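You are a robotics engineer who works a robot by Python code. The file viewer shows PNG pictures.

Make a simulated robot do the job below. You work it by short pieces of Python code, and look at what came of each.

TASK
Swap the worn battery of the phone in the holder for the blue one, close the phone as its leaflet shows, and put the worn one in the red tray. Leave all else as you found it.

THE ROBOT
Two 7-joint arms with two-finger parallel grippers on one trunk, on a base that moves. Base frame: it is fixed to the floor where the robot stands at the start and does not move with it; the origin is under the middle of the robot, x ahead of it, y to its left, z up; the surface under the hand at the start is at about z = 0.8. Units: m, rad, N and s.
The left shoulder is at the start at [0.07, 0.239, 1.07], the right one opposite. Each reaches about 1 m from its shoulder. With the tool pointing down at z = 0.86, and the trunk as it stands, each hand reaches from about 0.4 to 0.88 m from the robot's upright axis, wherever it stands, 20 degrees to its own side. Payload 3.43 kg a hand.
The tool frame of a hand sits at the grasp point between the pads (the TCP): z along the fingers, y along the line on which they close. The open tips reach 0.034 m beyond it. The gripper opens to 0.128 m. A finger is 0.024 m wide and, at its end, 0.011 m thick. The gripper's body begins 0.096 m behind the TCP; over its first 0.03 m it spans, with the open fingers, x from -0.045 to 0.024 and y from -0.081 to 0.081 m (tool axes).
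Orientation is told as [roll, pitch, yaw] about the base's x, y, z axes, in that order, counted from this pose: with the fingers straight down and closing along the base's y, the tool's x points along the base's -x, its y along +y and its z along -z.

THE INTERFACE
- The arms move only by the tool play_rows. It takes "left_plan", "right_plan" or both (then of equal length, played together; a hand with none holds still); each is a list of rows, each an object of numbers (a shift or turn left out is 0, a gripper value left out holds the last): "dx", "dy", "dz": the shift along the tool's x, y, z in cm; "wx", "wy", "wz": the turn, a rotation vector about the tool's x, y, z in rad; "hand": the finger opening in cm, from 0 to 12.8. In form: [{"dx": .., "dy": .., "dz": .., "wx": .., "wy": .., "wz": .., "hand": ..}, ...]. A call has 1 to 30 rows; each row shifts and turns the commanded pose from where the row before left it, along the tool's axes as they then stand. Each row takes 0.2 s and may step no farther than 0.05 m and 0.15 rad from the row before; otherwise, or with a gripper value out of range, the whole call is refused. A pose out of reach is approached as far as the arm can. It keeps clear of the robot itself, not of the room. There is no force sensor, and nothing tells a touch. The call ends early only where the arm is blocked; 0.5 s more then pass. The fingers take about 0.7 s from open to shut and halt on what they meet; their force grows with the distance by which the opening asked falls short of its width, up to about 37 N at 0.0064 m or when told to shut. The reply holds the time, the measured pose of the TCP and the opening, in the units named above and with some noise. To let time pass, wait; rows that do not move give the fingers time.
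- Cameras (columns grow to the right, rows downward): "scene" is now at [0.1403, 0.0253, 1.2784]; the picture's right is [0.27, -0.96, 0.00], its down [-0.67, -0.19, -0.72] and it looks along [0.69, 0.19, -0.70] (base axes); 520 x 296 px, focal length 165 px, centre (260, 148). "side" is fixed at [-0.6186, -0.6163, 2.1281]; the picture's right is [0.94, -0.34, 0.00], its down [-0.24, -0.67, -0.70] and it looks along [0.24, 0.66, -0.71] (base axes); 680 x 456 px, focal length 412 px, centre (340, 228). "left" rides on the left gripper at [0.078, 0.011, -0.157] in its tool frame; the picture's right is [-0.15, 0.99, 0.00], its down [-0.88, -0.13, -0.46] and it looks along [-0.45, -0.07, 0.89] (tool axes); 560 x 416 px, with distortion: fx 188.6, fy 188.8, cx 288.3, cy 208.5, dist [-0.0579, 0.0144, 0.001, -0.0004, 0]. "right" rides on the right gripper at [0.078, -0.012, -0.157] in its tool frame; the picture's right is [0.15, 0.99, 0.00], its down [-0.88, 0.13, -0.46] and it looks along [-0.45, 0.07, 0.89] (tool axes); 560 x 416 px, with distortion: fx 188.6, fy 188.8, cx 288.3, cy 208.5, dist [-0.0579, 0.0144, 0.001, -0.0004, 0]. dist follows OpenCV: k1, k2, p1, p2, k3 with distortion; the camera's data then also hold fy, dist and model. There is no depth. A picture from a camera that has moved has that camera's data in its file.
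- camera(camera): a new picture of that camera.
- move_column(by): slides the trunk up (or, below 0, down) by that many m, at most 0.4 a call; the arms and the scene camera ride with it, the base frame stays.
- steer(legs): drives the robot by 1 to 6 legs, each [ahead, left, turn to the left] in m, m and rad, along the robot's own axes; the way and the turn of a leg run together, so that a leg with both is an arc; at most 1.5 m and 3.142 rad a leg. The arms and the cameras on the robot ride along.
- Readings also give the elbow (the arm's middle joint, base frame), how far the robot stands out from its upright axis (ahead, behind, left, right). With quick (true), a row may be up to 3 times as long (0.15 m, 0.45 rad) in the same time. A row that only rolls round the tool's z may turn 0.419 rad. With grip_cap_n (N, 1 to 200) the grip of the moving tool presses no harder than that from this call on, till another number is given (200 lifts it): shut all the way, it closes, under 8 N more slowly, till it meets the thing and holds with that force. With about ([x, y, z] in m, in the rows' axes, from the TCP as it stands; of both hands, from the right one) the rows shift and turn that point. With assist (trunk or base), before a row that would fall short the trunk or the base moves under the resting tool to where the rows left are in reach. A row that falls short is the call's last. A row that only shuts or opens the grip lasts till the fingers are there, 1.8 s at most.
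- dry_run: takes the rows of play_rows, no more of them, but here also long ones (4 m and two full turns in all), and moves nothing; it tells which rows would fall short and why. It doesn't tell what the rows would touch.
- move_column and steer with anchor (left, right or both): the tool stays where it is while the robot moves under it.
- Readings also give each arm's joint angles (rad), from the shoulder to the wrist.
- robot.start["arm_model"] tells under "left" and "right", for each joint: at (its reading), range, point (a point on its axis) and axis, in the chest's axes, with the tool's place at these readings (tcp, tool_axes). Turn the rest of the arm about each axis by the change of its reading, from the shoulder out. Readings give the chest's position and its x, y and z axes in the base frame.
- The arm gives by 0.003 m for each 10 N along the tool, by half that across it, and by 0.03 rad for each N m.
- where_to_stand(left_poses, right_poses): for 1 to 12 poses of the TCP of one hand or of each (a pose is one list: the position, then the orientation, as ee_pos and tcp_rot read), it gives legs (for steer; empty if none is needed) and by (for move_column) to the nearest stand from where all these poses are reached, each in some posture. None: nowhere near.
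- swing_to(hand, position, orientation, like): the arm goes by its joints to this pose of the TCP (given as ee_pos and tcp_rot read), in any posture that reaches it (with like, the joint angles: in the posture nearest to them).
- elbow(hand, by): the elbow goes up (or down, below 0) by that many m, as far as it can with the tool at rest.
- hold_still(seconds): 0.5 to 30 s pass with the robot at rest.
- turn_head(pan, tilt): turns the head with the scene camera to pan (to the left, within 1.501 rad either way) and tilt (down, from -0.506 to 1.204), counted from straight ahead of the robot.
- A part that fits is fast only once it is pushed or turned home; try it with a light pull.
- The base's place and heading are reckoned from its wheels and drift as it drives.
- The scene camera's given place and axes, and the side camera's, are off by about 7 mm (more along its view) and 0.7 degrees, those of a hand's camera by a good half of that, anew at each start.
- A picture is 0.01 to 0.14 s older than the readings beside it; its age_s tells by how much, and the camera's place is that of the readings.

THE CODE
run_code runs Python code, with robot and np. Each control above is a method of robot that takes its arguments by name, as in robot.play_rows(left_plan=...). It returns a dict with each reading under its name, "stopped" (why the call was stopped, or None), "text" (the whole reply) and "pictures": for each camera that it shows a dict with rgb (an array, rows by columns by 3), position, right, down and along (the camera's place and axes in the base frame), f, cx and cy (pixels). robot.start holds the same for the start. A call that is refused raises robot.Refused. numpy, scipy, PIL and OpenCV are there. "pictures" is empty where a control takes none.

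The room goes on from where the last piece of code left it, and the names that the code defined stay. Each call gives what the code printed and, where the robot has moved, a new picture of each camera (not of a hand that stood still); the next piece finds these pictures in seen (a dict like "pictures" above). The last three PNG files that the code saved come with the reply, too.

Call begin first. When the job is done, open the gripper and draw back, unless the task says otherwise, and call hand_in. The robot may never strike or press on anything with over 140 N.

Request:
begin()

```text
The code runs in /workdir/runs/start0.
t: 0.0
left_ee_pos: [0.5454, 0.3779, 1.0121]
left_tcp_rot: [-0.001, 0.002, 0.001]
left_grip_width: 0.128
left_joint angles: [1.644, 1.014, -1.161, 1.838, -1.398, 2.011, -2.271]
left_elbow: [0.3174, 0.5895, 1.1004]
right_ee_pos: [0.5783, -0.0674, 0.9766]
right_tcp_rot: [-0.002, 0.003, 0.001]
right_grip_width: 0.1282
right_joint angles: [1.553, 0.36, -1.141, 1.726, -1.522, 1.99, -1.77]
right_elbow: [0.4802, -0.3637, 1.0782]
trunk travel left (down, up): [-0.55, 0.39]
robot x, y, heading: [-0.0018, 0.0025, 0.003]
stands out: [0.626, 0.299, 0.671, 0.439]
chest position: [0.0039, 0.001, 1.0687]
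chest axes: [[1.0, 0.0, -0.0042], [0.0, 1.0, -0.0012], [0.0042, 0.0012, 1.0]]
head pan, tilt: [0.274, 0.764]
at 0 s; pictures: scene, right, left, side
```

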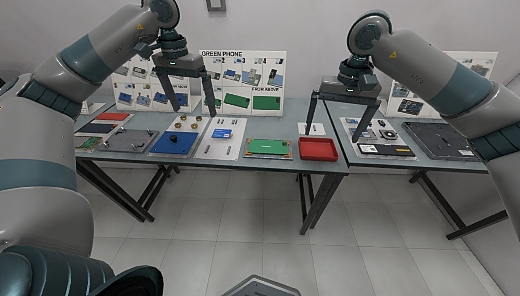

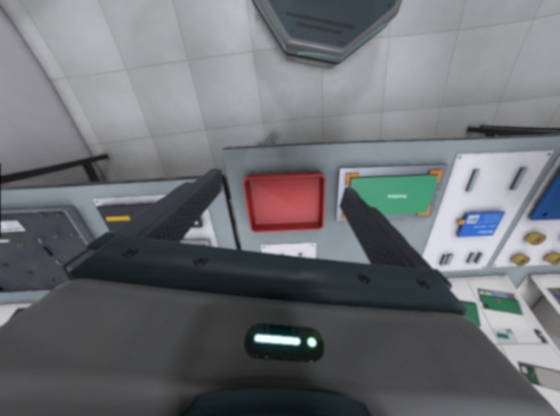

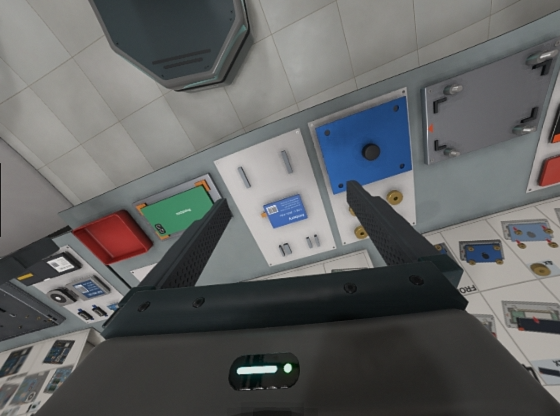

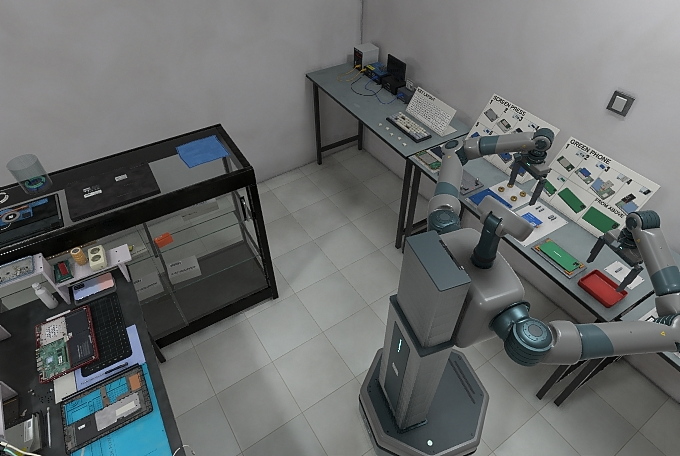

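```python
from PIL import Image
import cv2, os
print(os.getcwd())
print(robot.start.keys())
print(robot.start['arm_model'])
P=robot.start['pictures']
for k,v in P.items():
    print(k,{a:b for a,b in v.items() if a!='rgb'})
def save(pic,name,box=None,s=3):
    im=Image.fromarray(pic['rgb'] if isinstance(pic,dict) else pic)
    if box: im=im.crop(box)
    im=im.resize((int(im.width*s),int(im.height*s)),Image.LANCZOS)
    im.save(name)
save(P['scene'],'a.png',(170,40,370,180),6)
save(P['side'],'b.png',(470,110,680,330),5)
```

```text
/workdir/runs/start0
dict_keys(['stopped', 'text', 't', 'left_ee_pos', 'left_tcp_rot', 'left_grip_width', 'left_joint angles', 'left_elbow', 'right_ee_pos', 'right_tcp_rot', 'right_grip_width', 'right_joint angles', 'right_elbow', 'trunk travel left (down, up)', 'robot x, y, heading', 'stands out', 'chest position', 'chest axes', 'head pan, tilt', 'pictures', 'arm_model'])
{'left': {'at': [1.6441, 1.01439, -1.16117, 1.83783, -1.39871, 2.01114, -2.27137], 'range': [[-1.15192, 2.96706], [-0.40143, 2.56563], [-2.56563, 2.56563], [0.03491, 2.51327], [-2.86234, 2.86234], [-2.00713, 2.00713], [-3.00197, 3.00197]], 'point': [[0.0655, 0.162, 0.0008], [0.0655, 0.2382, 0.0009], [0.1331, 0.3473, 0.0063], [0.3154, 0.5861, 0.0338], [0.4009, 0.5341, 0.0853], [0.5337, 0.3757, 0.1837], [0.5341, 0.3758, 0.1287]], 'axis': [[0.0, -1.0, -0.0012], [-0.0775, -0.0012, 0.997], [-0.5266, -0.8491, -0.042], [0.4083, -0.2093, -0.8885], [-0.5803, 0.6919, -0.4296], [0.7642, 0.645, 0.0064], [-0.0074, -0.0012, 1.0]], 'slides': [False, False, False, False, False, False, False], 'tcp': [0.5355, 0.376, -0.0523], 'tool_axes': [[-1.0, -0.0004, -0.0074], [-0.0004, 1.0, 0.0012], [0.0074, 0.0012, -1.0]]}, 'right': {'at': [1.55404, 0.36024, -1.14197, 1.72561, -1.52175, 1.9902, -1.76994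], 'range': [[-1.15192, 2.96706], [-0.40143, 2.56563], [-2.56563, 2.56563], [0.03491, 2.51327], [-2.86234, 2.86234], [-2.00713, 2.00713], [-3.00197, 3.00197]], 'point': [[0.0655, -0.1646, 0.0004], [0.0655, -0.2407, 0.0004], [0.1857, -0.286, -0.0012], [0.477, -0.364, 0.0086], [0.5279, -0.2747, 0.0544], [0.5686, -0.0699, 0.1482], [0.569, -0.0698, 0.0932]], 'axis': [[0.0, -1.0, -0.0012], [-0.0125, 0.0012, -0.9999], [0.9357, -0.3526, -0.0121], [-0.1352, -0.3902, 0.9107], [0.1777, 0.8947, 0.4097], [-0.9802, 0.1978, -0.0069], [0.0073, 0.0013, -1.0]], 'slides': [False, False, False, False, False, False, False], 'tcp': [0.5703, -0.0696, -0.0878], 'tool_axes': [[-1.0, 0.0, -0.0073], [-0.0001, 1.0, 0.0013], [0.0073, 0.0013, -1.0]]}}
scene {'position': array([0.1403, 0.0253, 1.2784]), 'right': array([ 0.2702, -0.9628,  0.    ]), 'down': array([-0.6694, -0.1879, -0.7188]), 'along': array([ 0.692 ,  0.1942, -0.6952]), 'f': 165.2, 'cx': 260.0, 'cy': 148.0, 'age_s': 0.016}
right {'position': array([ 0.5011, -0.0781,  1.1338]), 'right': array([-0.1458,  0.9893, -0.0018]), 'down': array([0.8815, 0.1307, 0.4536]), 'along': array([ 0.449 ,  0.0646, -0.8912]), 'f': 188.6, 'cx': 288.3, 'cy': 208.5, 'fy': 188.8, 'dist': array([-0.0579,  0.0144,  0.001 , -0.0004,  0.    ]), 'model': 'radial', 'age_s': 0.032}
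left {'position': array([0.4665, 0.3892, 1.1691]), 'right': array([ 0.1445,  0.9895, -0.0017]), 'down': array([ 0.8825, -0.128 ,  0.4526]), 'along': array([ 0.4476, -0.0669, -0.8917]), 'f': 188.6, 'cx': 288.3, 'cy': 208.5, 'fy': 188.8, 'dist': array([-0.0579,  0.0144,  0.001 , -0.0004,  0.    ]), 'model': 'radial', 'age_s': 0.022}
side {'position': array([-0.6186, -0.6163,  2.1281]), 'right': array([ 0.9406, -0.3395,  0.    ]), 'down': array([-0.2419, -0.6703, -0.7015]), 'along': array([ 0.2381,  0.6598, -0.7127]), 'f': 411.9, 'cx': 340.0, 'cy': 228.0, 'age_s': 0.068}
at 0 s; pictures: a.png, b.png
```

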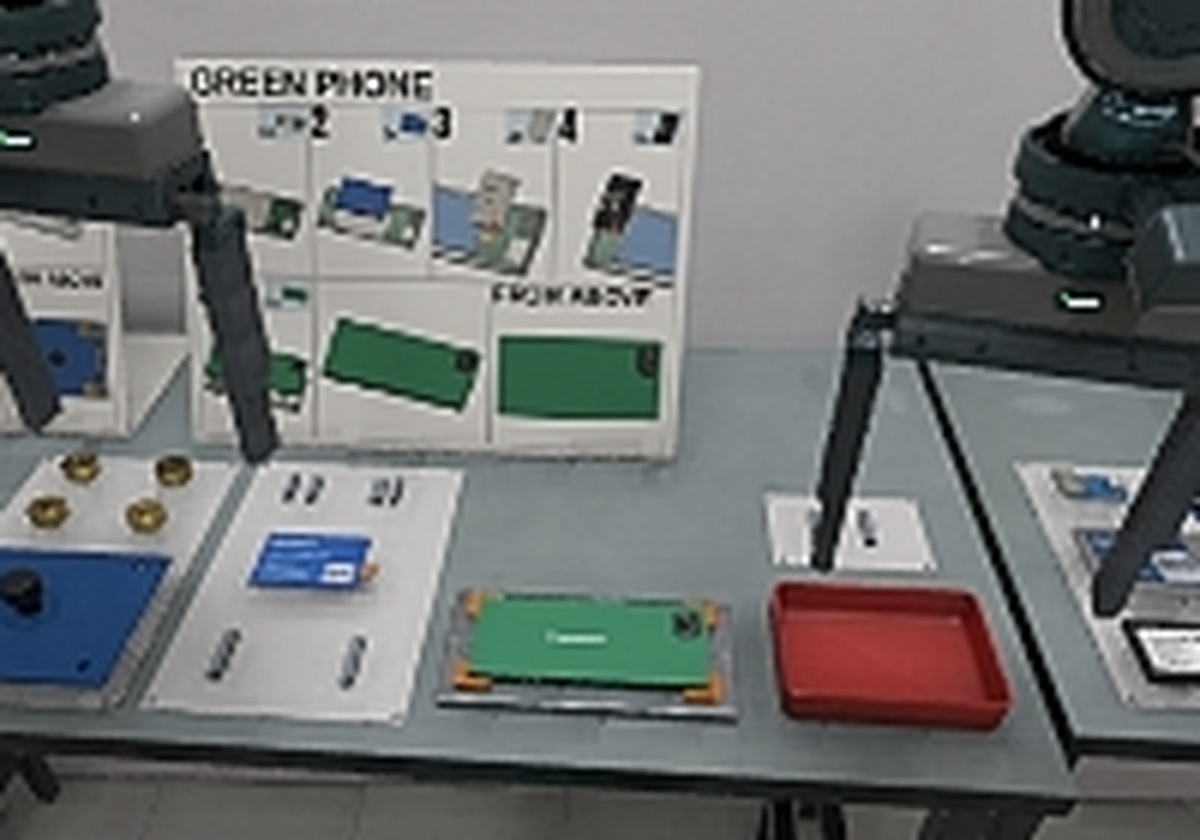

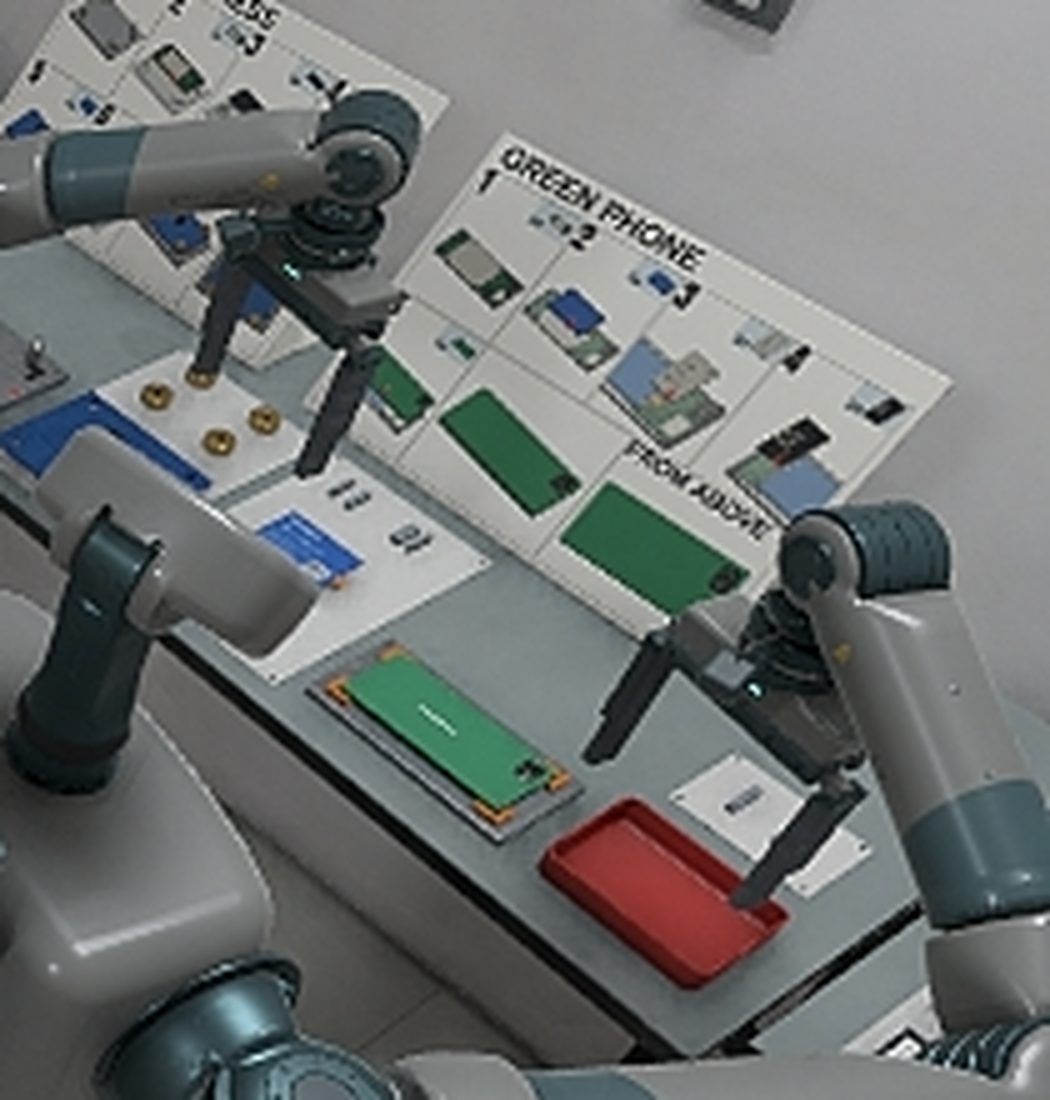

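```python
from scipy.spatial.transform import Rotation as Rot
R0=np.diag([-1.,1,-1])
def rpy2R(r): return Rot.from_euler('xyz',r).as_matrix()@R0
def R2rpy(R): return Rot.from_matrix(R@R0.T).as_euler('xyz')
def Kof(p): return np.array([[p['f'],0,p['cx']],[0,p.get('fy',p['f']),p['cy']],[0,0,1.]])
def camR(p):
    M=np.stack([p['right'],p['down'],p['along']],1)
    u,s,vt=np.linalg.svd(M); return u@vt
def ray(p,u,v):
    if 'dist' in p:
        x,y=cv2.undistortPointsIter(np.array([[[u,v]]],float),Kof(p),np.array(p['dist'],float),None,None,(3,50,1e-9))[0,0]
    else: x,y=(u-p['cx'])/p['f'],(v-p['cy'])/p['f']
    d=camR(p)@np.array([x,y,1.]); return d/np.linalg.norm(d)
def hit(p,u,v,z):
    d=ray(p,u,v); return p['position']+d*(z-p['position'][2])/d[2]
def proj(p,X):
    X=np.atleast_2d(np.array(X,float)); Xc=(X-p['position'])@camR(p)
    uv,_=cv2.projectPoints(Xc,np.zeros(3),np.zeros(3),Kof(p),np.array(p.get('dist',np.zeros(5)),float))
    return uv[:,0,:]
def tri(obs):
    A=np.zeros((3,3));b=np.zeros(3)
    for p,u,v in obs:
        d=ray(p,u,v);M=np.eye(3)-np.outer(d,d);A+=M;b+=M@p['position']
    X=np.linalg.solve(A,b)
    return X,[np.round(proj(p,X)[0]-[u,v],1) for p,u,v in obs]
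np.set_printoptions(precision=4,suppress=True,linewidth=150)
S=P['scene'];Sd=P['side']
print('phone',tri([(S,170+575/6,40+637/6),(Sd,470+437/5,110+720/5),(P['right'],396,196),(P['left'],183,214)]))
print('leaf TL',tri([(S,170+178/6,40+60/6),(Sd,470+508/5,110+132/5)]))
print('leaf TR',tri([(S,170+700/6,40+67/6),(Sd,470+953/5,110+378/5)]))
print('leaf BR',hit(S,170+675/6,40+458/6,0.8))
print('leaf BL',hit(S,170+195/6,40+440/6,0.8))
print('batt',tri([(S,170+312/6,40+560/6),(Sd,470+305/5,110+548/5),(P['right'],481,223),(P['left'],286,211)]))
print('tray',hit(S,170+890/6,40+660/6,0.8))
print(robot.start['text'])
```

```text
phone (array([0.6143, 0.137 , 0.8222]), [array([-0.8, -0.7]), array([-1.1,  1. ]), array([-1.3,  5.3]), array([-2.2, -2.7])])
leaf TL (array([0.9644, 0.5738, 1.0548]), [array([-0.3, -0. ]), array([0.3, 0.2])])
leaf TR (array([1.0233, 0.1461, 1.0676]), [array([-0.8, -0.9]), array([0.4, 1.4])])
leaf BR [0.8759 0.1103 0.8   ]
leaf BL [0.7892 0.5251 0.8   ]
batt (array([0.6476, 0.3507, 0.8144]), [array([-1.5, -0.4]), array([-1.6,  1.1]), array([-1.2,  4.9]), array([-3. , -0.5])])
tray [ 0.6699 -0.0753  0.8   ]
t: 0.0
left_ee_pos: [0.5454, 0.3779, 1.0121]
left_tcp_rot: [-0.001, 0.002, 0.001]
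left_grip_width: 0.128
left_joint angles: [1.644, 1.014, -1.161, 1.838, -1.398, 2.011, -2.271]
left_elbow: [0.3174, 0.5895, 1.1004]
right_ee_pos: [0.5783, -0.0674, 0.9766]
right_tcp_rot: [-0.002, 0.003, 0.001]
right_grip_width: 0.1282
right_joint angles: [1.553, 0.36, -1.141, 1.726, -1.522, 1.99, -1.77]
right_elbow: [0.4802, -0.3637, 1.0782]
trunk travel left (down, up): [-0.55, 0.39]
robot x, y, heading: [-0.0018, 0.0025, 0.003]
stands out: [0.626, 0.299, 0.671, 0.439]
chest position: [0.0039, 0.001, 1.0687]
chest axes: [[1.0, 0.0, -0.0042], [0.0, 1.0, -0.0012], [0.0042, 0.0012, 1.0]]
head pan, tilt: [0.274, 0.764]
at 0 s; pictures: none, as the robot has not moved
```

```python
state={'r':robot.start}
def upd(r):
    state['r']=r; return r
def meas(h):
    r=state['r']; return np.array(r[h+'_ee_pos'],float), rpy2R(r[h+'_tcp_rot'])
CMD={h:meas(h) for h in ('left','right')}
def mkrows(p0,Ra,p1,Rb,step=0.04,astep=0.12,hand=None,n=None):
    p0=np.array(p0,float);p1=np.array(p1,float)
    rv=Rot.from_matrix(Ra.T@Rb).as_rotvec()
    if n is None: n=max(1,int(np.ceil(np.linalg.norm(p1-p0)/step)),int(np.ceil(np.linalg.norm(rv)/astep)))
    rows=[];R=Ra.copy()
    for i in range(n):
        d=R.T@((p1-p0)/n)*100; w=rv/n
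        row=dict(dx=float(d[0]),dy=float(d[1]),dz=float(d[2]),wx=float(w[0]),wy=float(w[1]),wz=float(w[2]))
        if hand is not None: row['hand']=float(hand)
        rows.append(row); R=R@Rot.from_rotvec(w).as_matrix()
    return rows
def rep(h):
    r=state['r'];p,R=meas(h)
    e=p-CMD[h][0];ea=Rot.from_matrix(R@CMD[h][1].T).as_rotvec()
    print(h,'t',r['t'],'pos',p,'rpy',np.array(r[h+'_tcp_rot']),'w',r[h+'_grip_width'],'err mm',np.round(e*1000,1),'ang',np.round(ea,3),'stop',r['stopped'])
def goto(h,p,R=None,step=0.04,astep=0.12,hand=None,quiet=False,**kw):
    p0,Ra=CMD[h]
    if R is None: R=Ra
    R=np.array(R,float)
    if R.shape==(3,): R=rpy2R(R)
    rows=mkrows(p0,Ra,p,R,step,astep,hand)
    for i in range(0,len(rows),30):
        r=upd(robot.play_rows(**{h+'_plan':rows[i:i+30]},**kw))
        if r['stopped']:
            print('STOPPED',r['text']); CMD[h]=meas(h); return r
    CMD[h]=(np.array(p,float),R)
    if not quiet: rep(h)
    return r
def dry(h,p,R):
    R=np.array(R,float)
    if R.shape==(3,): R=rpy2R(R)
    p0,Ra=CMD[h]
    r=robot.dry_run(**{h+'_plan':mkrows(p0,Ra,p,R,0.05,0.15)[:30]}); print(r['text'])
def cam(c):
    r=robot.camera(camera=c); 
    return r['pictures'][c]
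dry('left',[0.83,0.33,1.06],[0,-1.0,0.2])
```

```text
every row is in reach
at 0 s; pictures: scene, side
```

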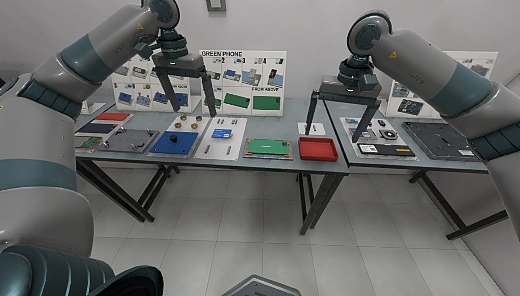

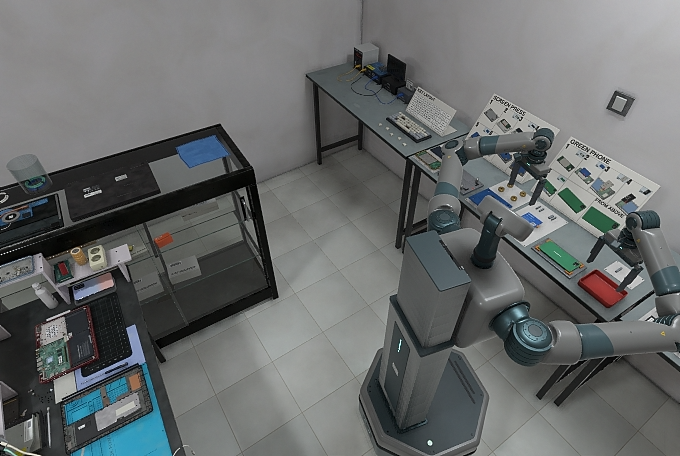

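```python
r=goto('left',[0.82,0.33,1.07],[0,-1.0,0.2])
L1=cam('left')
save(np.ascontiguousarray(L1['rgb'][::-1,::-1]),'a.png',None,2.5)
```

```text
left t 3.4 pos [0.8171 0.3302 1.0713] rpy [ 0.004 -0.997  0.193] w 0.128 err mm [-2.9  0.2  1.3] ang [ 0.002  0.003 -0.004] stop None
at 3 s; pictures: scene, left, side, a.png
```

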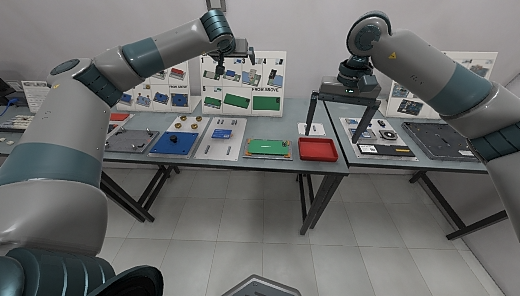

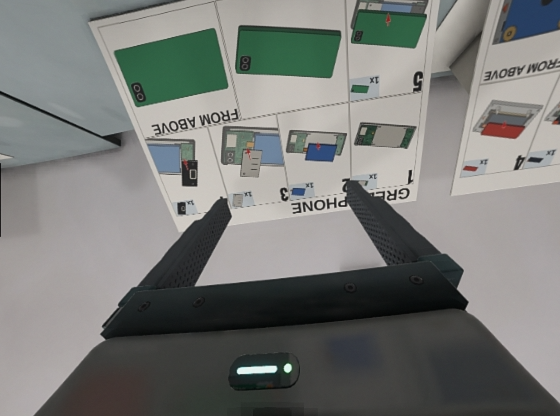

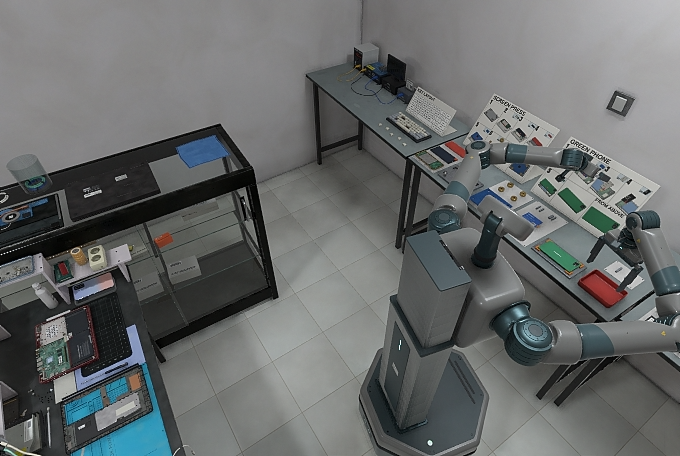

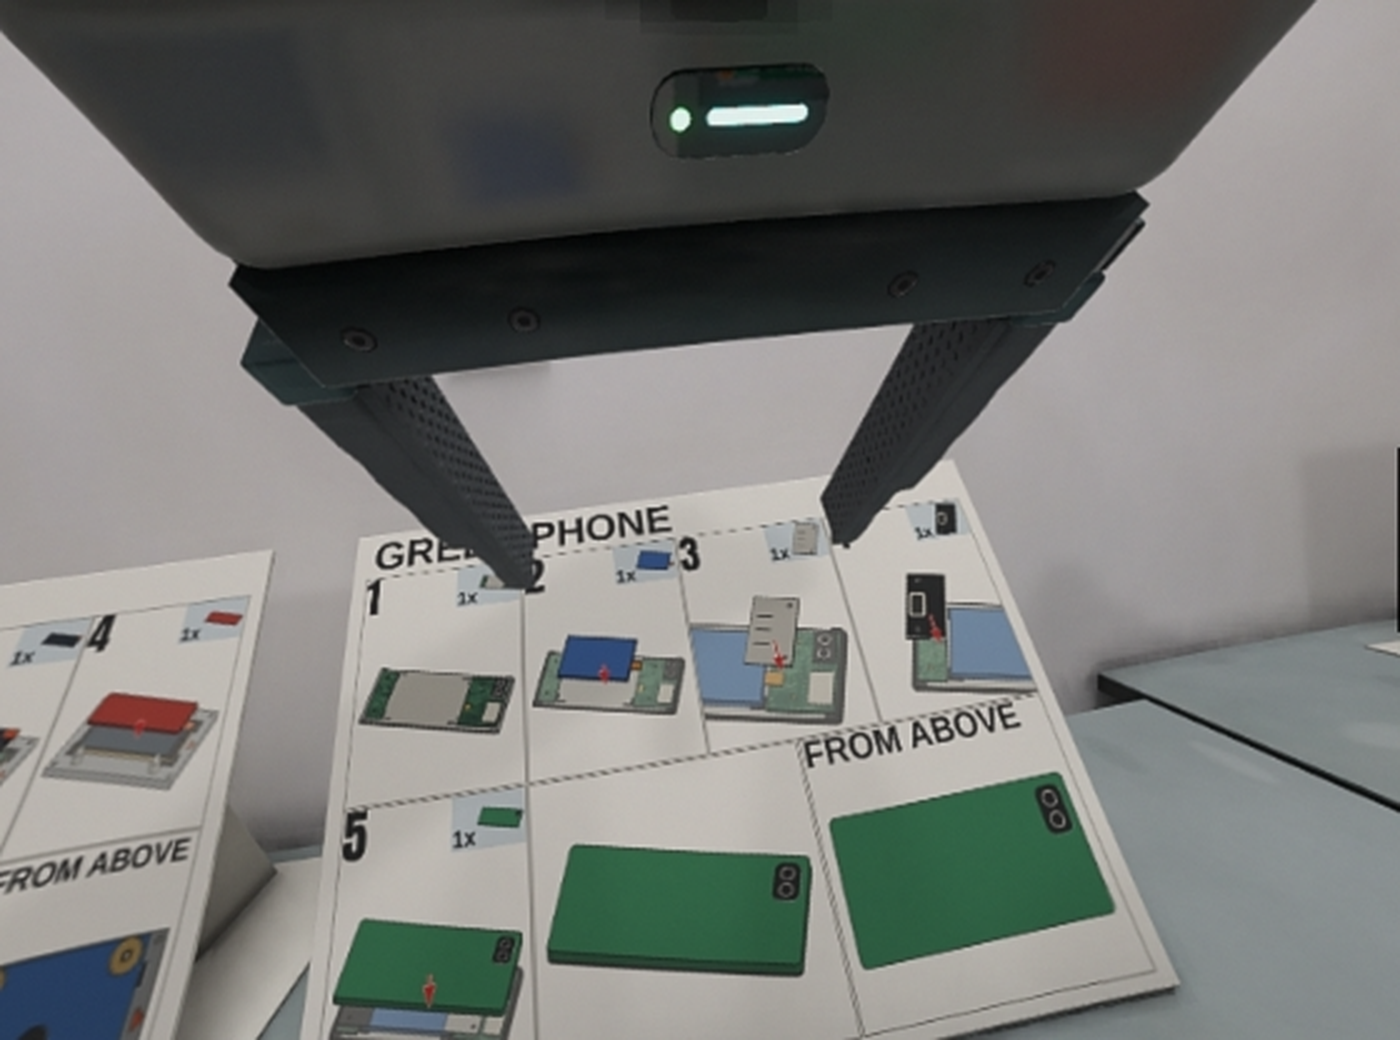

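```python
def fl(u,v,s=2.5): return (559.5-u/s+0.0,415.5-v/s)
TL=tri([(S,170+178/6-.5,40+60/6-.5),(Sd,470+508/5-.5,110+132/5-.5),(L1,*fl(361,538))]);print(TL)
TR=tri([(S,170+700/6-.5,40+67/6-.5),(Sd,470+953/5-.5,110+378/5-.5),(L1,*fl(955,461))]);print(TR)
BR=tri([(S,170+675/6-.5,40+458/6-.5),(L1,*fl(1178,987))]);print(BR)
ex=TR[0]-TL[0];ex[2]=0;ex/=np.linalg.norm(ex)
ey=BR[0]-TR[0];ey-=ex*(ey@ex);ey/=np.linalg.norm(ey);nl=np.cross(ey,ex);print(ex,ey,nl)
def rect(p,O,a,b,w,h,res):
    xs=np.arange(0,w,res);ys=np.arange(0,h,res)
    X=O+xs[None,:,None]*a+ys[:,None,None]*b
    uv=proj(p,X.reshape(-1,3)).reshape(len(ys),len(xs),2).astype(np.float32)
    return cv2.remap(p['rgb'],uv[...,0],uv[...,1],cv2.INTER_CUBIC)
Image.fromarray(rect(L1,TL[0]-0.01*ex-0.01*ey,ex,ey,0.46,0.33,0.00035)).save('a.png')
pt,Rt=meas('left');print('tip dist',(pt+0.034*Rt[:,2]-TL[0])@nl,'cam dist',(L1['position']-TL[0])@nl)
```

```text
(array([0.9324, 0.5583, 1.0707]), [array([-1.3, -1.3]), array([-1. ,  0.8]), array([-4.8, -0.3])])
(array([1.0152, 0.1459, 1.0721]), [array([-0.4, -1.1]), array([-0. ,  1.5]), array([0.7, 0.1])])
(array([0.8705, 0.1137, 0.8038]), [array([-0.3,  0.3]), array([0. , 2.1])])
[ 0.1968 -0.9804  0.    ] [-0.4739 -0.0951 -0.8754] [-0.8583 -0.1723  0.4834]
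tip dist 0.10460352040811109 cam dist 0.29934893966041193
at 3 s; pictures: a.png
```

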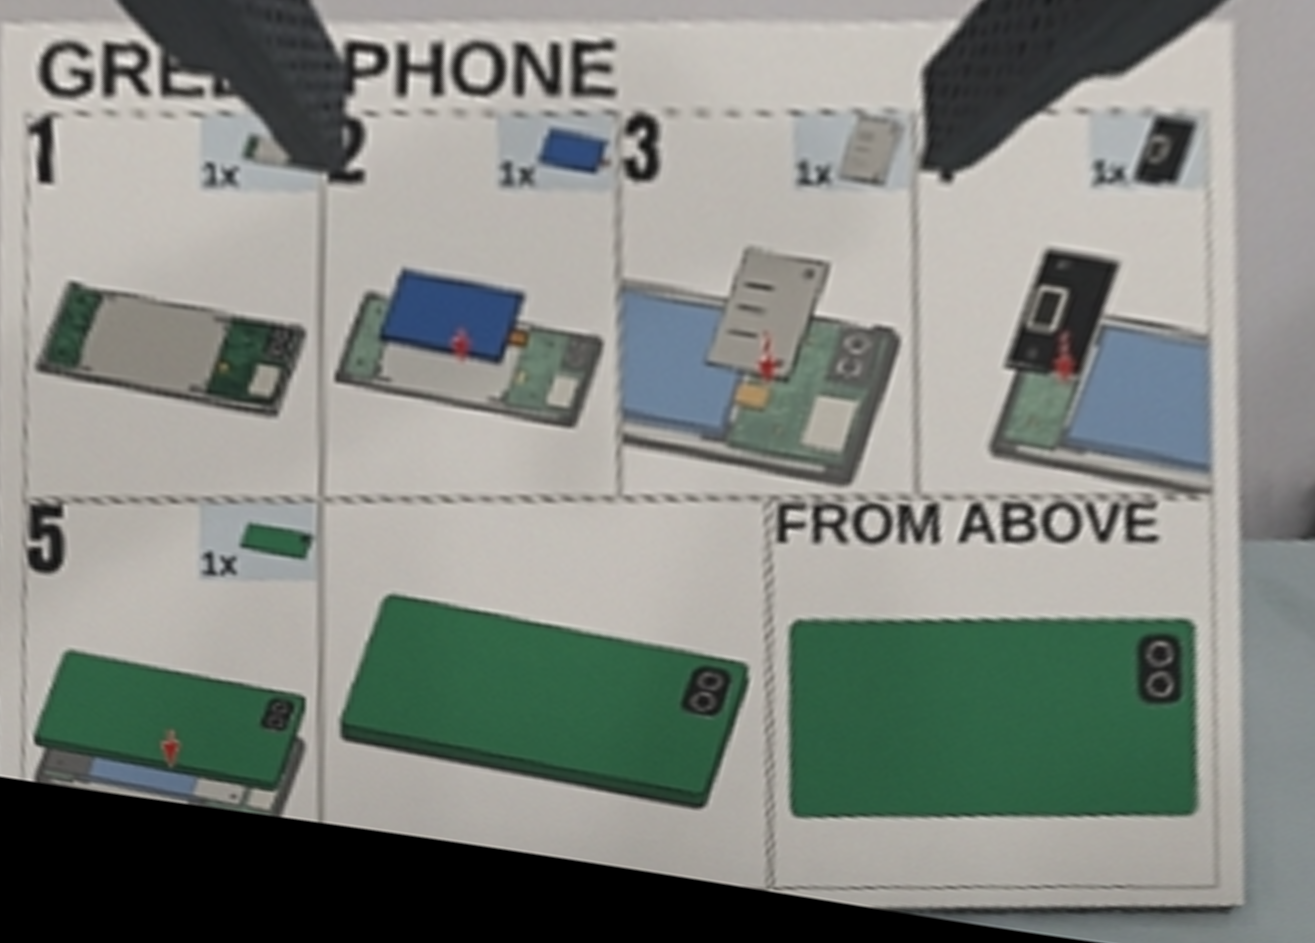

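```python
LO=TL[0]
def leafview(a,b,dist,pitch):
    # put point (a,b) of leaflet on the ray through pixel (288,70)
    R=rpy2R([0,pitch,0.2])
    Xl=LO+a*ex+b*ey
    dtool=np.array([0.15,-0.03,0.99]);dtool/=np.linalg.norm(dtool)
    c=Xl-R@dtool*dist
    p=c-R@np.array([0.078,0.011,-0.157])
    tip=p+0.034*R[:,2]
    print('p',p,'tip dist',(tip-LO)@nl,'tip along',(tip-LO)@ey,'cam',c,(c-LO)@nl)
    return p,R
p,R=leafview(0.31,0.11,0.19,-1.4)
dry('left',p,R)
```

```text
p [0.9303 0.2363 1.0846] tip dist 0.03180930526155044 tip along 0.008360060497372784 cam [0.7635 0.2137 1.0344] 0.1867409561844622
every row is in reach
at 3 s; pictures: scene, side
```

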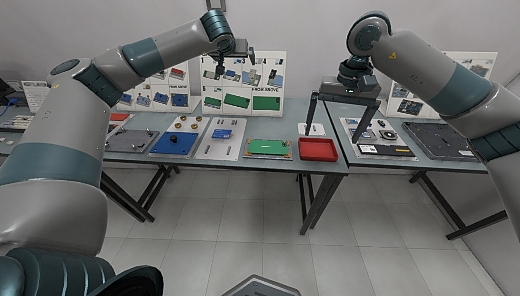

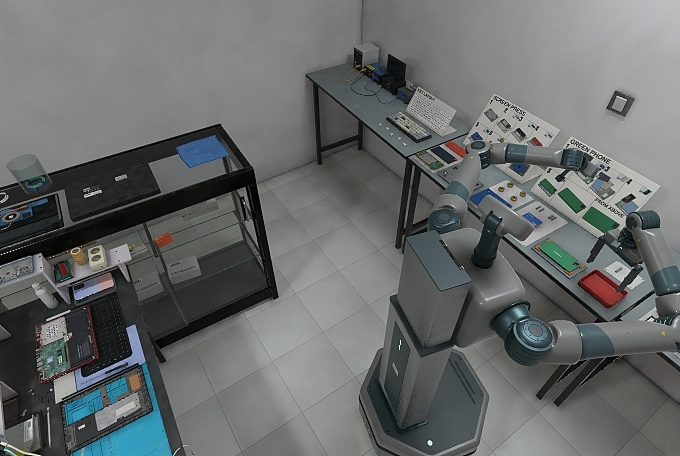

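```python
p=p+np.array([-0.005,0,0.02])
goto('left',p,R)
L2=cam('left')
Image.fromarray(rect(L2,LO+0.19*ex+0.02*ey,ex,ey,0.24,0.16,0.0002)).save('a.png')
p2=p-0.19*ex
goto('left',p2,R)
L3=cam('left')
Image.fromarray(rect(L3,LO+0.0*ex+0.02*ey,ex,ey,0.24,0.16,0.0002)).save('b.png')
p3,R3=leafview(0.08,0.24,0.24,-0.9)
goto('left',p2+np.array([-0.10,-0.02,0]),R3)
goto('left',p3,R3)
L4=cam('left')
Image.fromarray(rect(L4,LO+0.0*ex+0.15*ey,ex,ey,0.26,0.16,0.0002)).save('c.png')
```

```text
left t 4.9 pos [0.9219 0.2361 1.1071] rpy [-0.001 -1.398  0.199] w 0.128 err mm [-3.4 -0.2  2.5] ang [-0.001  0.002 -0.002] stop None
left t 6.5 pos [0.8867 0.4219 1.1065] rpy [ 0.004 -1.4    0.194] w 0.128 err mm [-1.2 -0.7  1.9] ang [ 0.001  0.    -0.002] stop None
p [0.843  0.4549 0.9997] tip dist 0.02668308128740773 tip along 0.11998636663417267 cam [0.6728 0.4317 1.0362] 0.22797713774738163
left t 8.0 pos [0.7842 0.4024 1.104 ] rpy [-0.006 -0.905  0.205] w 0.128 err mm [-3.7 -0.2 -0.6] ang [-0.003 -0.006  0.   ] stop None
left t 9.5 pos [0.8396 0.4552 1.0012] rpy [-0.004 -0.902  0.205] w 0.128 err mm [-3.4  0.3  1.5] ang [-0.002 -0.002  0.002] stop None
at 9 s; pictures: scene, left, side, a.png, b.png, c.png
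```

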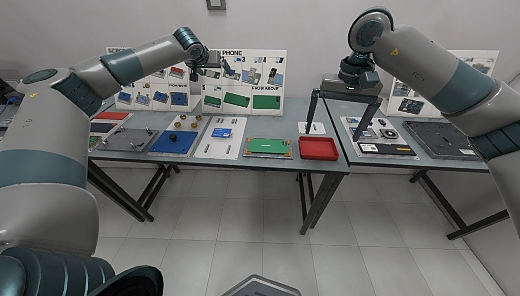

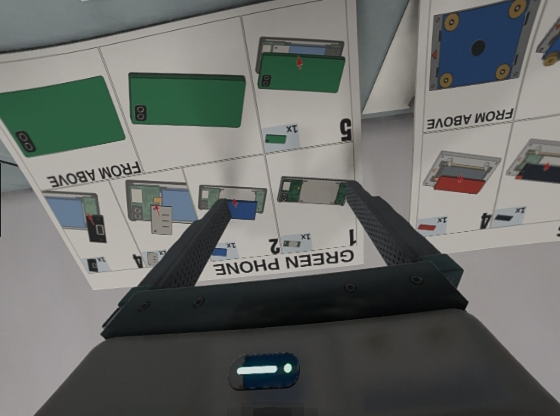

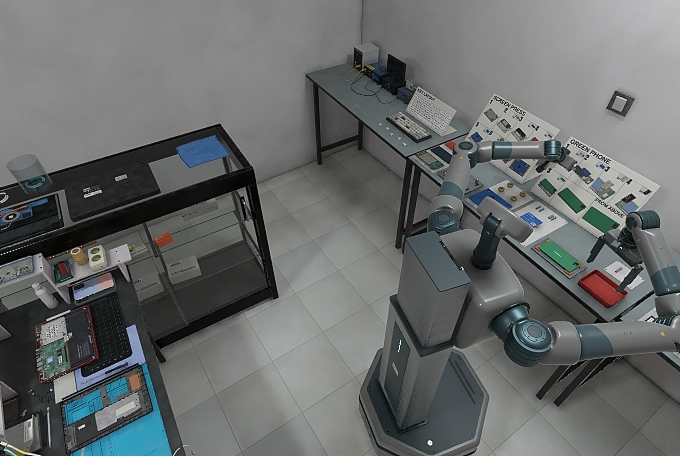

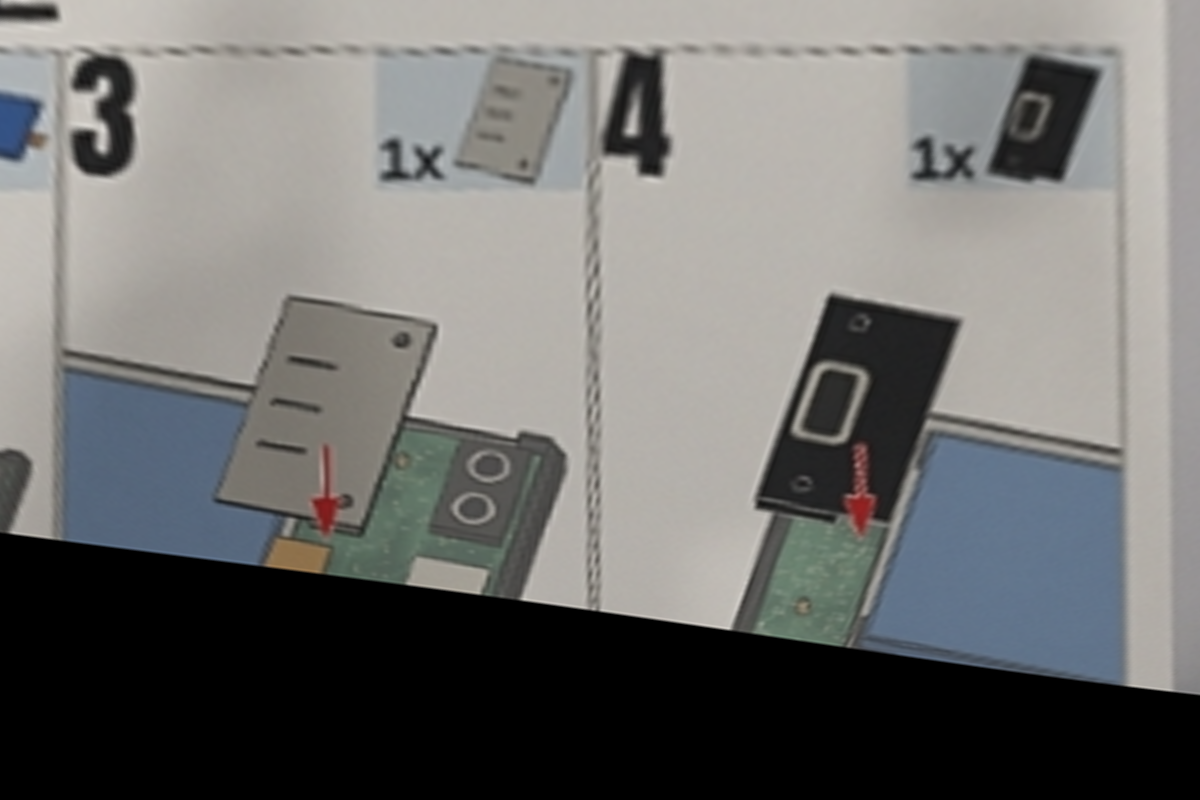

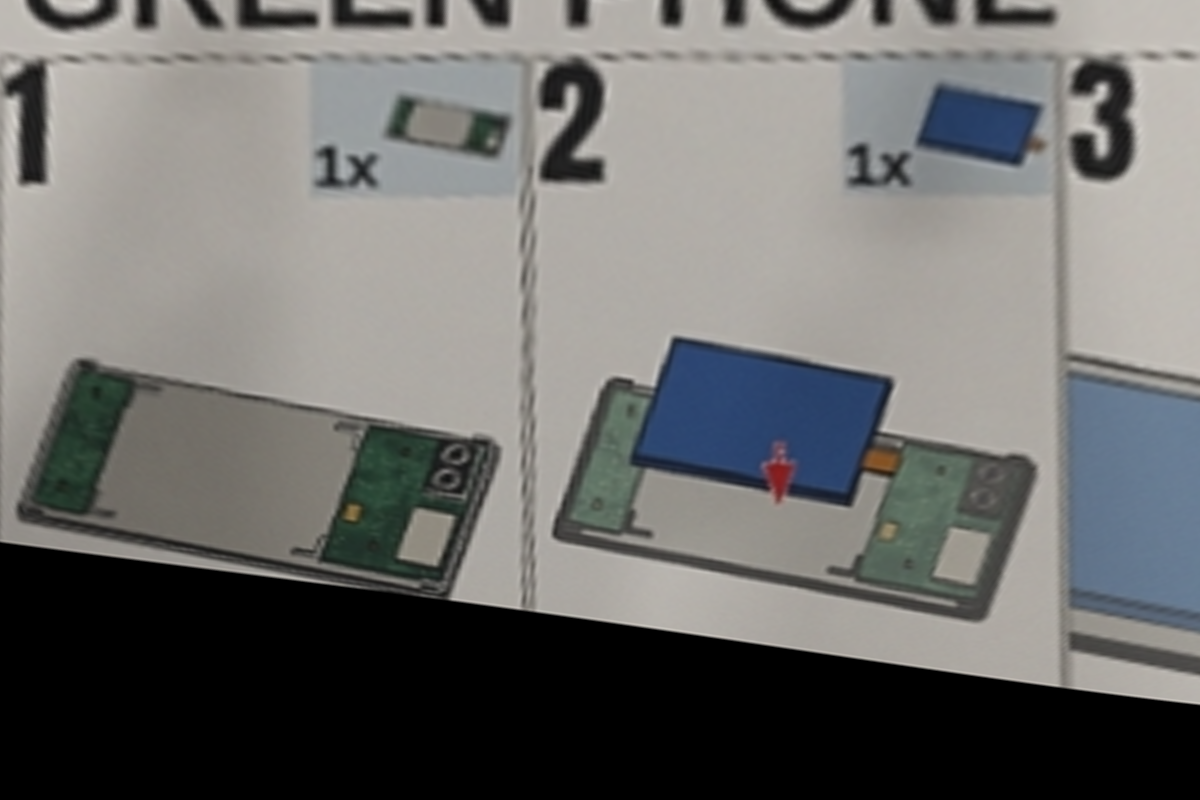

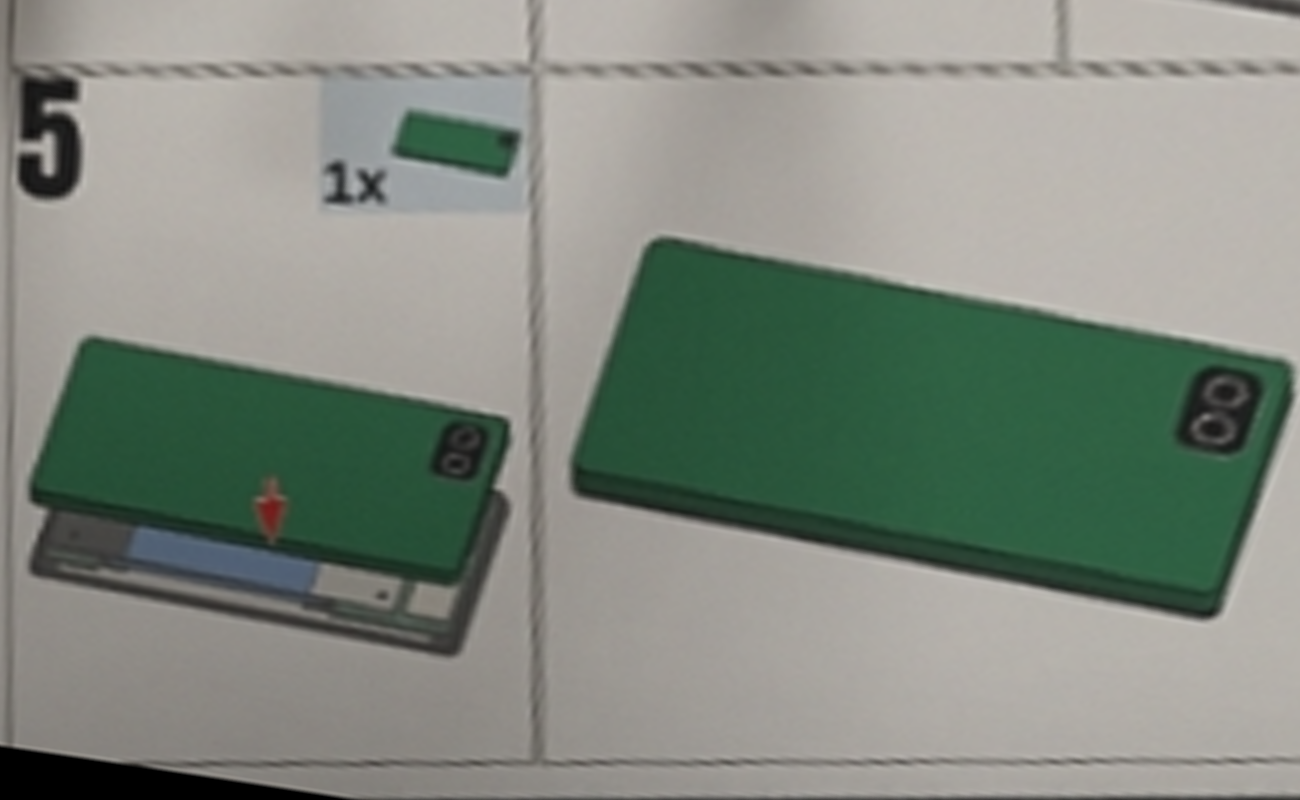

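```python
psi=0.2
def E(psi): return np.array([np.cos(psi),np.sin(psi),0]),np.array([-np.sin(psi),np.cos(psi),0])
eu,ev=E(psi);ez=np.array([0,0,1.])
rep('right')
goto('left',[0.74,0.42,1.02],[0,-0.7,0.2])
goto('left',[0.70,0.365,0.90],[0,0,0.2])
M1=cam('left')
goto('right',[0.55,-0.25,1.02])
def top(p,c,z,w,h,res):
    # view as seen from robot: right = -ev, down = -eu
    O=np.array([c[0],c[1],z])+ev*w/2+eu*h/2
    return rect(p,O,-ev,-eu,w,h,res)
Image.fromarray(top(M1,[0.65,0.35],0.81,0.26,0.30,0.0003)).save('a.png')
goto('left',[0.66,0.146,0.90],[0,0,0.2])
M2=cam('left')
Image.fromarray(top(M2,[0.614,0.137],0.82,0.26,0.16,0.0002)).save('b.png')
```

```text
right t 9.5 pos [ 0.577  -0.0659  0.9757] rpy [-0.002  0.003  0.001] w 0.1282 err mm [-1.3  1.5 -0.9] ang [0. 0. 0.] stop None
left t 10.7 pos [0.737  0.4202 1.0196] rpy [ 0.003 -0.704  0.202] w 0.128 err mm [-3.   0.2 -0.4] ang [ 0.003 -0.003  0.004] stop None
left t 12.6 pos [0.6977 0.3651 0.9015] rpy [-0.003 -0.004  0.2  ] w 0.128 err mm [-2.3  0.1  1.5] ang [-0.002 -0.005 -0.   ] stop None
right t 15.0 pos [ 0.5484 -0.251   1.0219] rpy [-0.002  0.003  0.001] w 0.1282 err mm [-1.6 -1.   1.9] ang [0. 0. 0.] stop None
left t 17.3 pos [0.6586 0.1459 0.9005] rpy [-0.003 -0.006  0.2  ] w 0.128 err mm [-1.4 -0.1  0.5] ang [-0.002 -0.006 -0.   ] stop None
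at 17 s; pictures: scene, right, left, side, a.png, b.png
```

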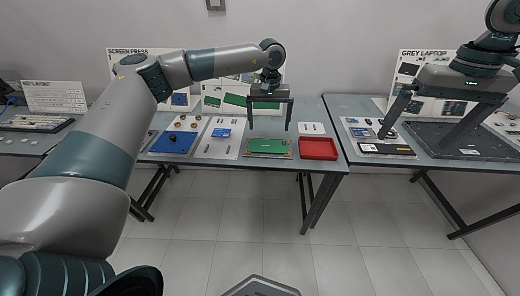

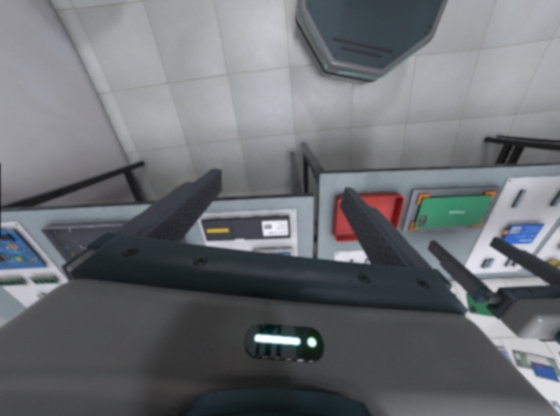

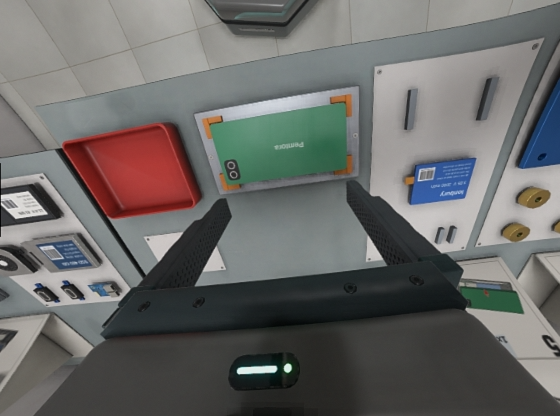

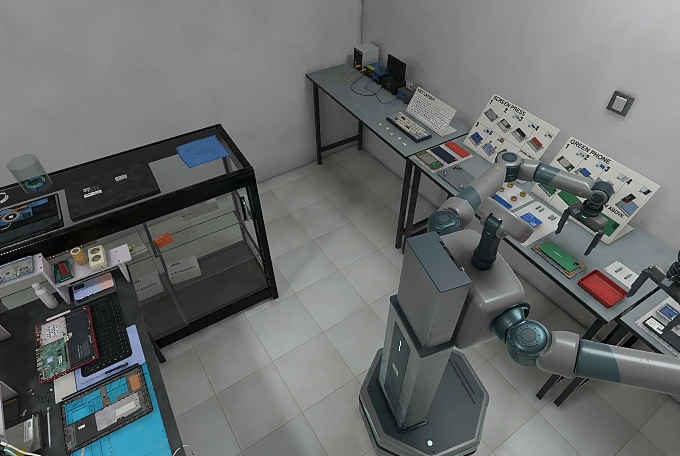

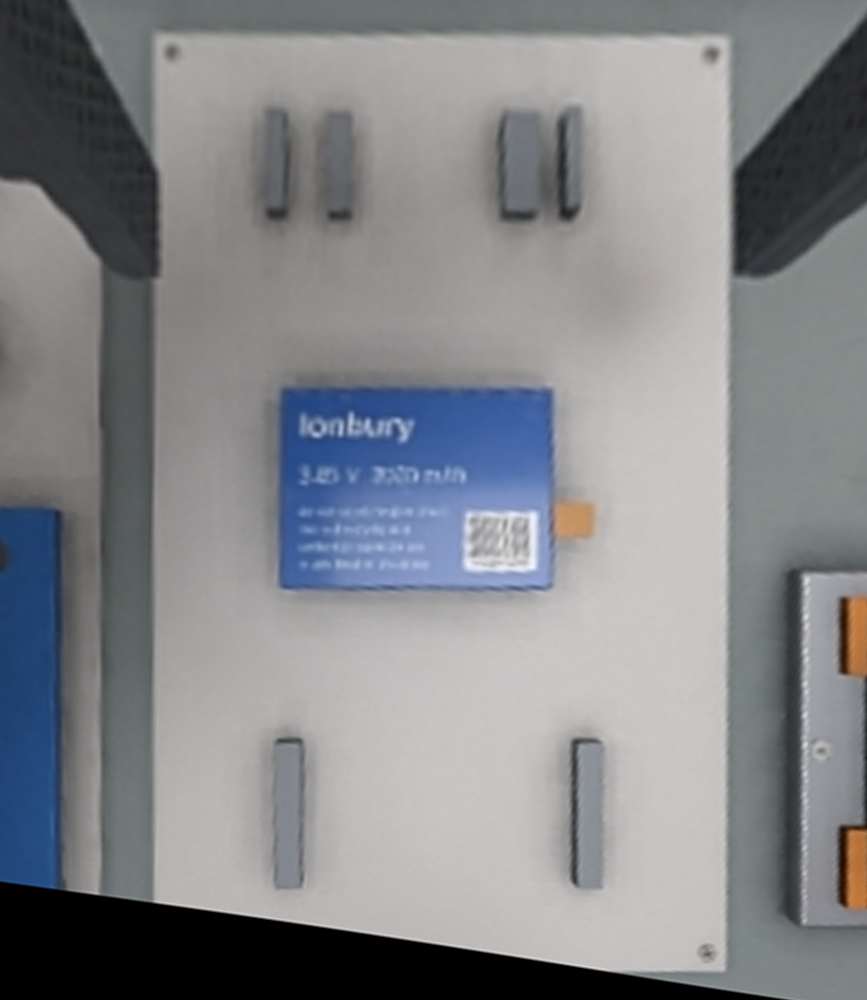

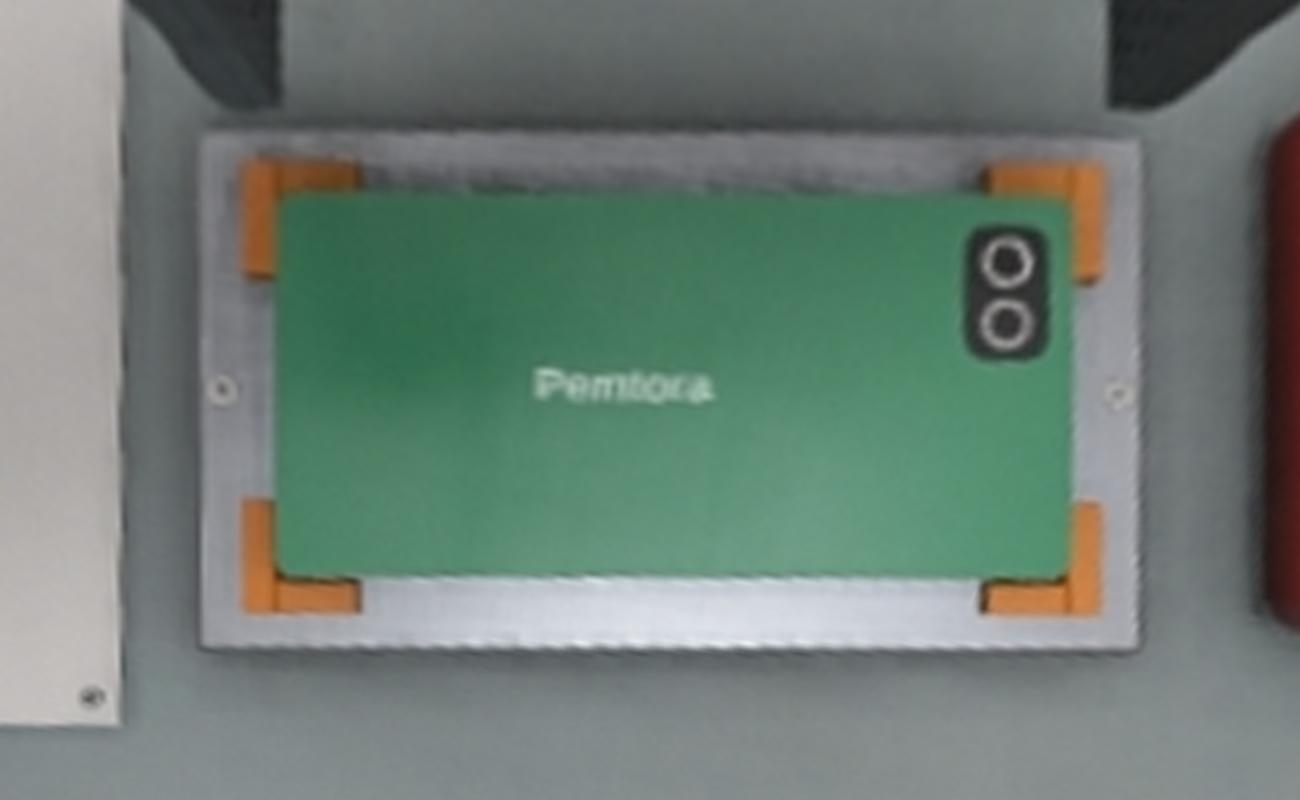

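```python
import time
rs=[robot.camera(camera='left') for i in range(8)]
print(rs[0].keys())
for r in rs:
    pc=r['pictures']['left']
    print(r.get('t'),r.get('left_ee_pos'),r.get('left_tcp_rot'),pc['position'],pc['along'],pc['right'],pc['age_s'])
print(rs[0]['text'])
rr=[robot.hold_still(seconds=0.5) for i in range(4)]
for r in rr: print(r['t'],r['left_ee_pos'],r['left_tcp_rot'],r['left_joint angles'],r['chest position'],r['robot x, y, heading'])
```

```text
dict_keys(['stopped', 'text', 'taken', 'pictures'])
None None None [0.5786 0.1407 1.0573] [ 0.4608  0.0229 -0.8872] [-0.0506  0.9987 -0.0005] 0.022
None None None [0.5786 0.1407 1.0573] [ 0.4608  0.0229 -0.8872] [-0.0506  0.9987 -0.0005] 0.022
None None None [0.5786 0.1407 1.0573] [ 0.4608  0.0229 -0.8872] [-0.0506  0.9987 -0.0005] 0.022
None None None [0.5786 0.1407 1.0573] [ 0.4608  0.0229 -0.8872] [-0.0506  0.9987 -0.0005] 0.022
None None None [0.5786 0.1407 1.0573] [ 0.4608  0.0229 -0.8872] [-0.0506  0.9987 -0.0005] 0.022
None None None [0.5786 0.1407 1.0573] [ 0.4608  0.0229 -0.8872] [-0.0506  0.9987 -0.0005] 0.022
None None None [0.5786 0.1407 1.0573] [ 0.4608  0.0229 -0.8872] [-0.0506  0.9987 -0.0005] 0.022
None None None [0.5786 0.1407 1.0573] [ 0.4608  0.0229 -0.8872] [-0.0506  0.9987 -0.0005] 0.022
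taken
17.8 [0.6572, 0.1461, 0.8996] [-0.003, -0.006, 0.2] [1.696, 0.513, -1.569, 1.557, -1.47, 1.628, -1.895] [0.0049, -0.0009, 1.0651] [-0.0018, 0.0025, 0.003]
18.3 [0.6571, 0.1462, 0.8998] [-0.003, -0.006, 0.2] [1.696, 0.513, -1.569, 1.557, -1.47, 1.628, -1.895] [0.0049, -0.0009, 1.0651] [-0.0018, 0.0025, 0.003]
18.8 [0.6571, 0.1463, 0.8998] [-0.003, -0.006, 0.2] [1.696, 0.513, -1.569, 1.557, -1.47, 1.628, -1.895] [0.0049, -0.0009, 1.0651] [-0.0018, 0.0025, 0.003]
19.4 [0.6571, 0.1463, 0.8998] [-0.003, -0.006, 0.2] [1.696, 0.513, -1.569, 1.557, -1.47, 1.628, -1.895] [0.0049, -0.0009, 1.0651] [-0.0018, 0.0025, 0.003]
at 19 s; pictures: scene, side
```

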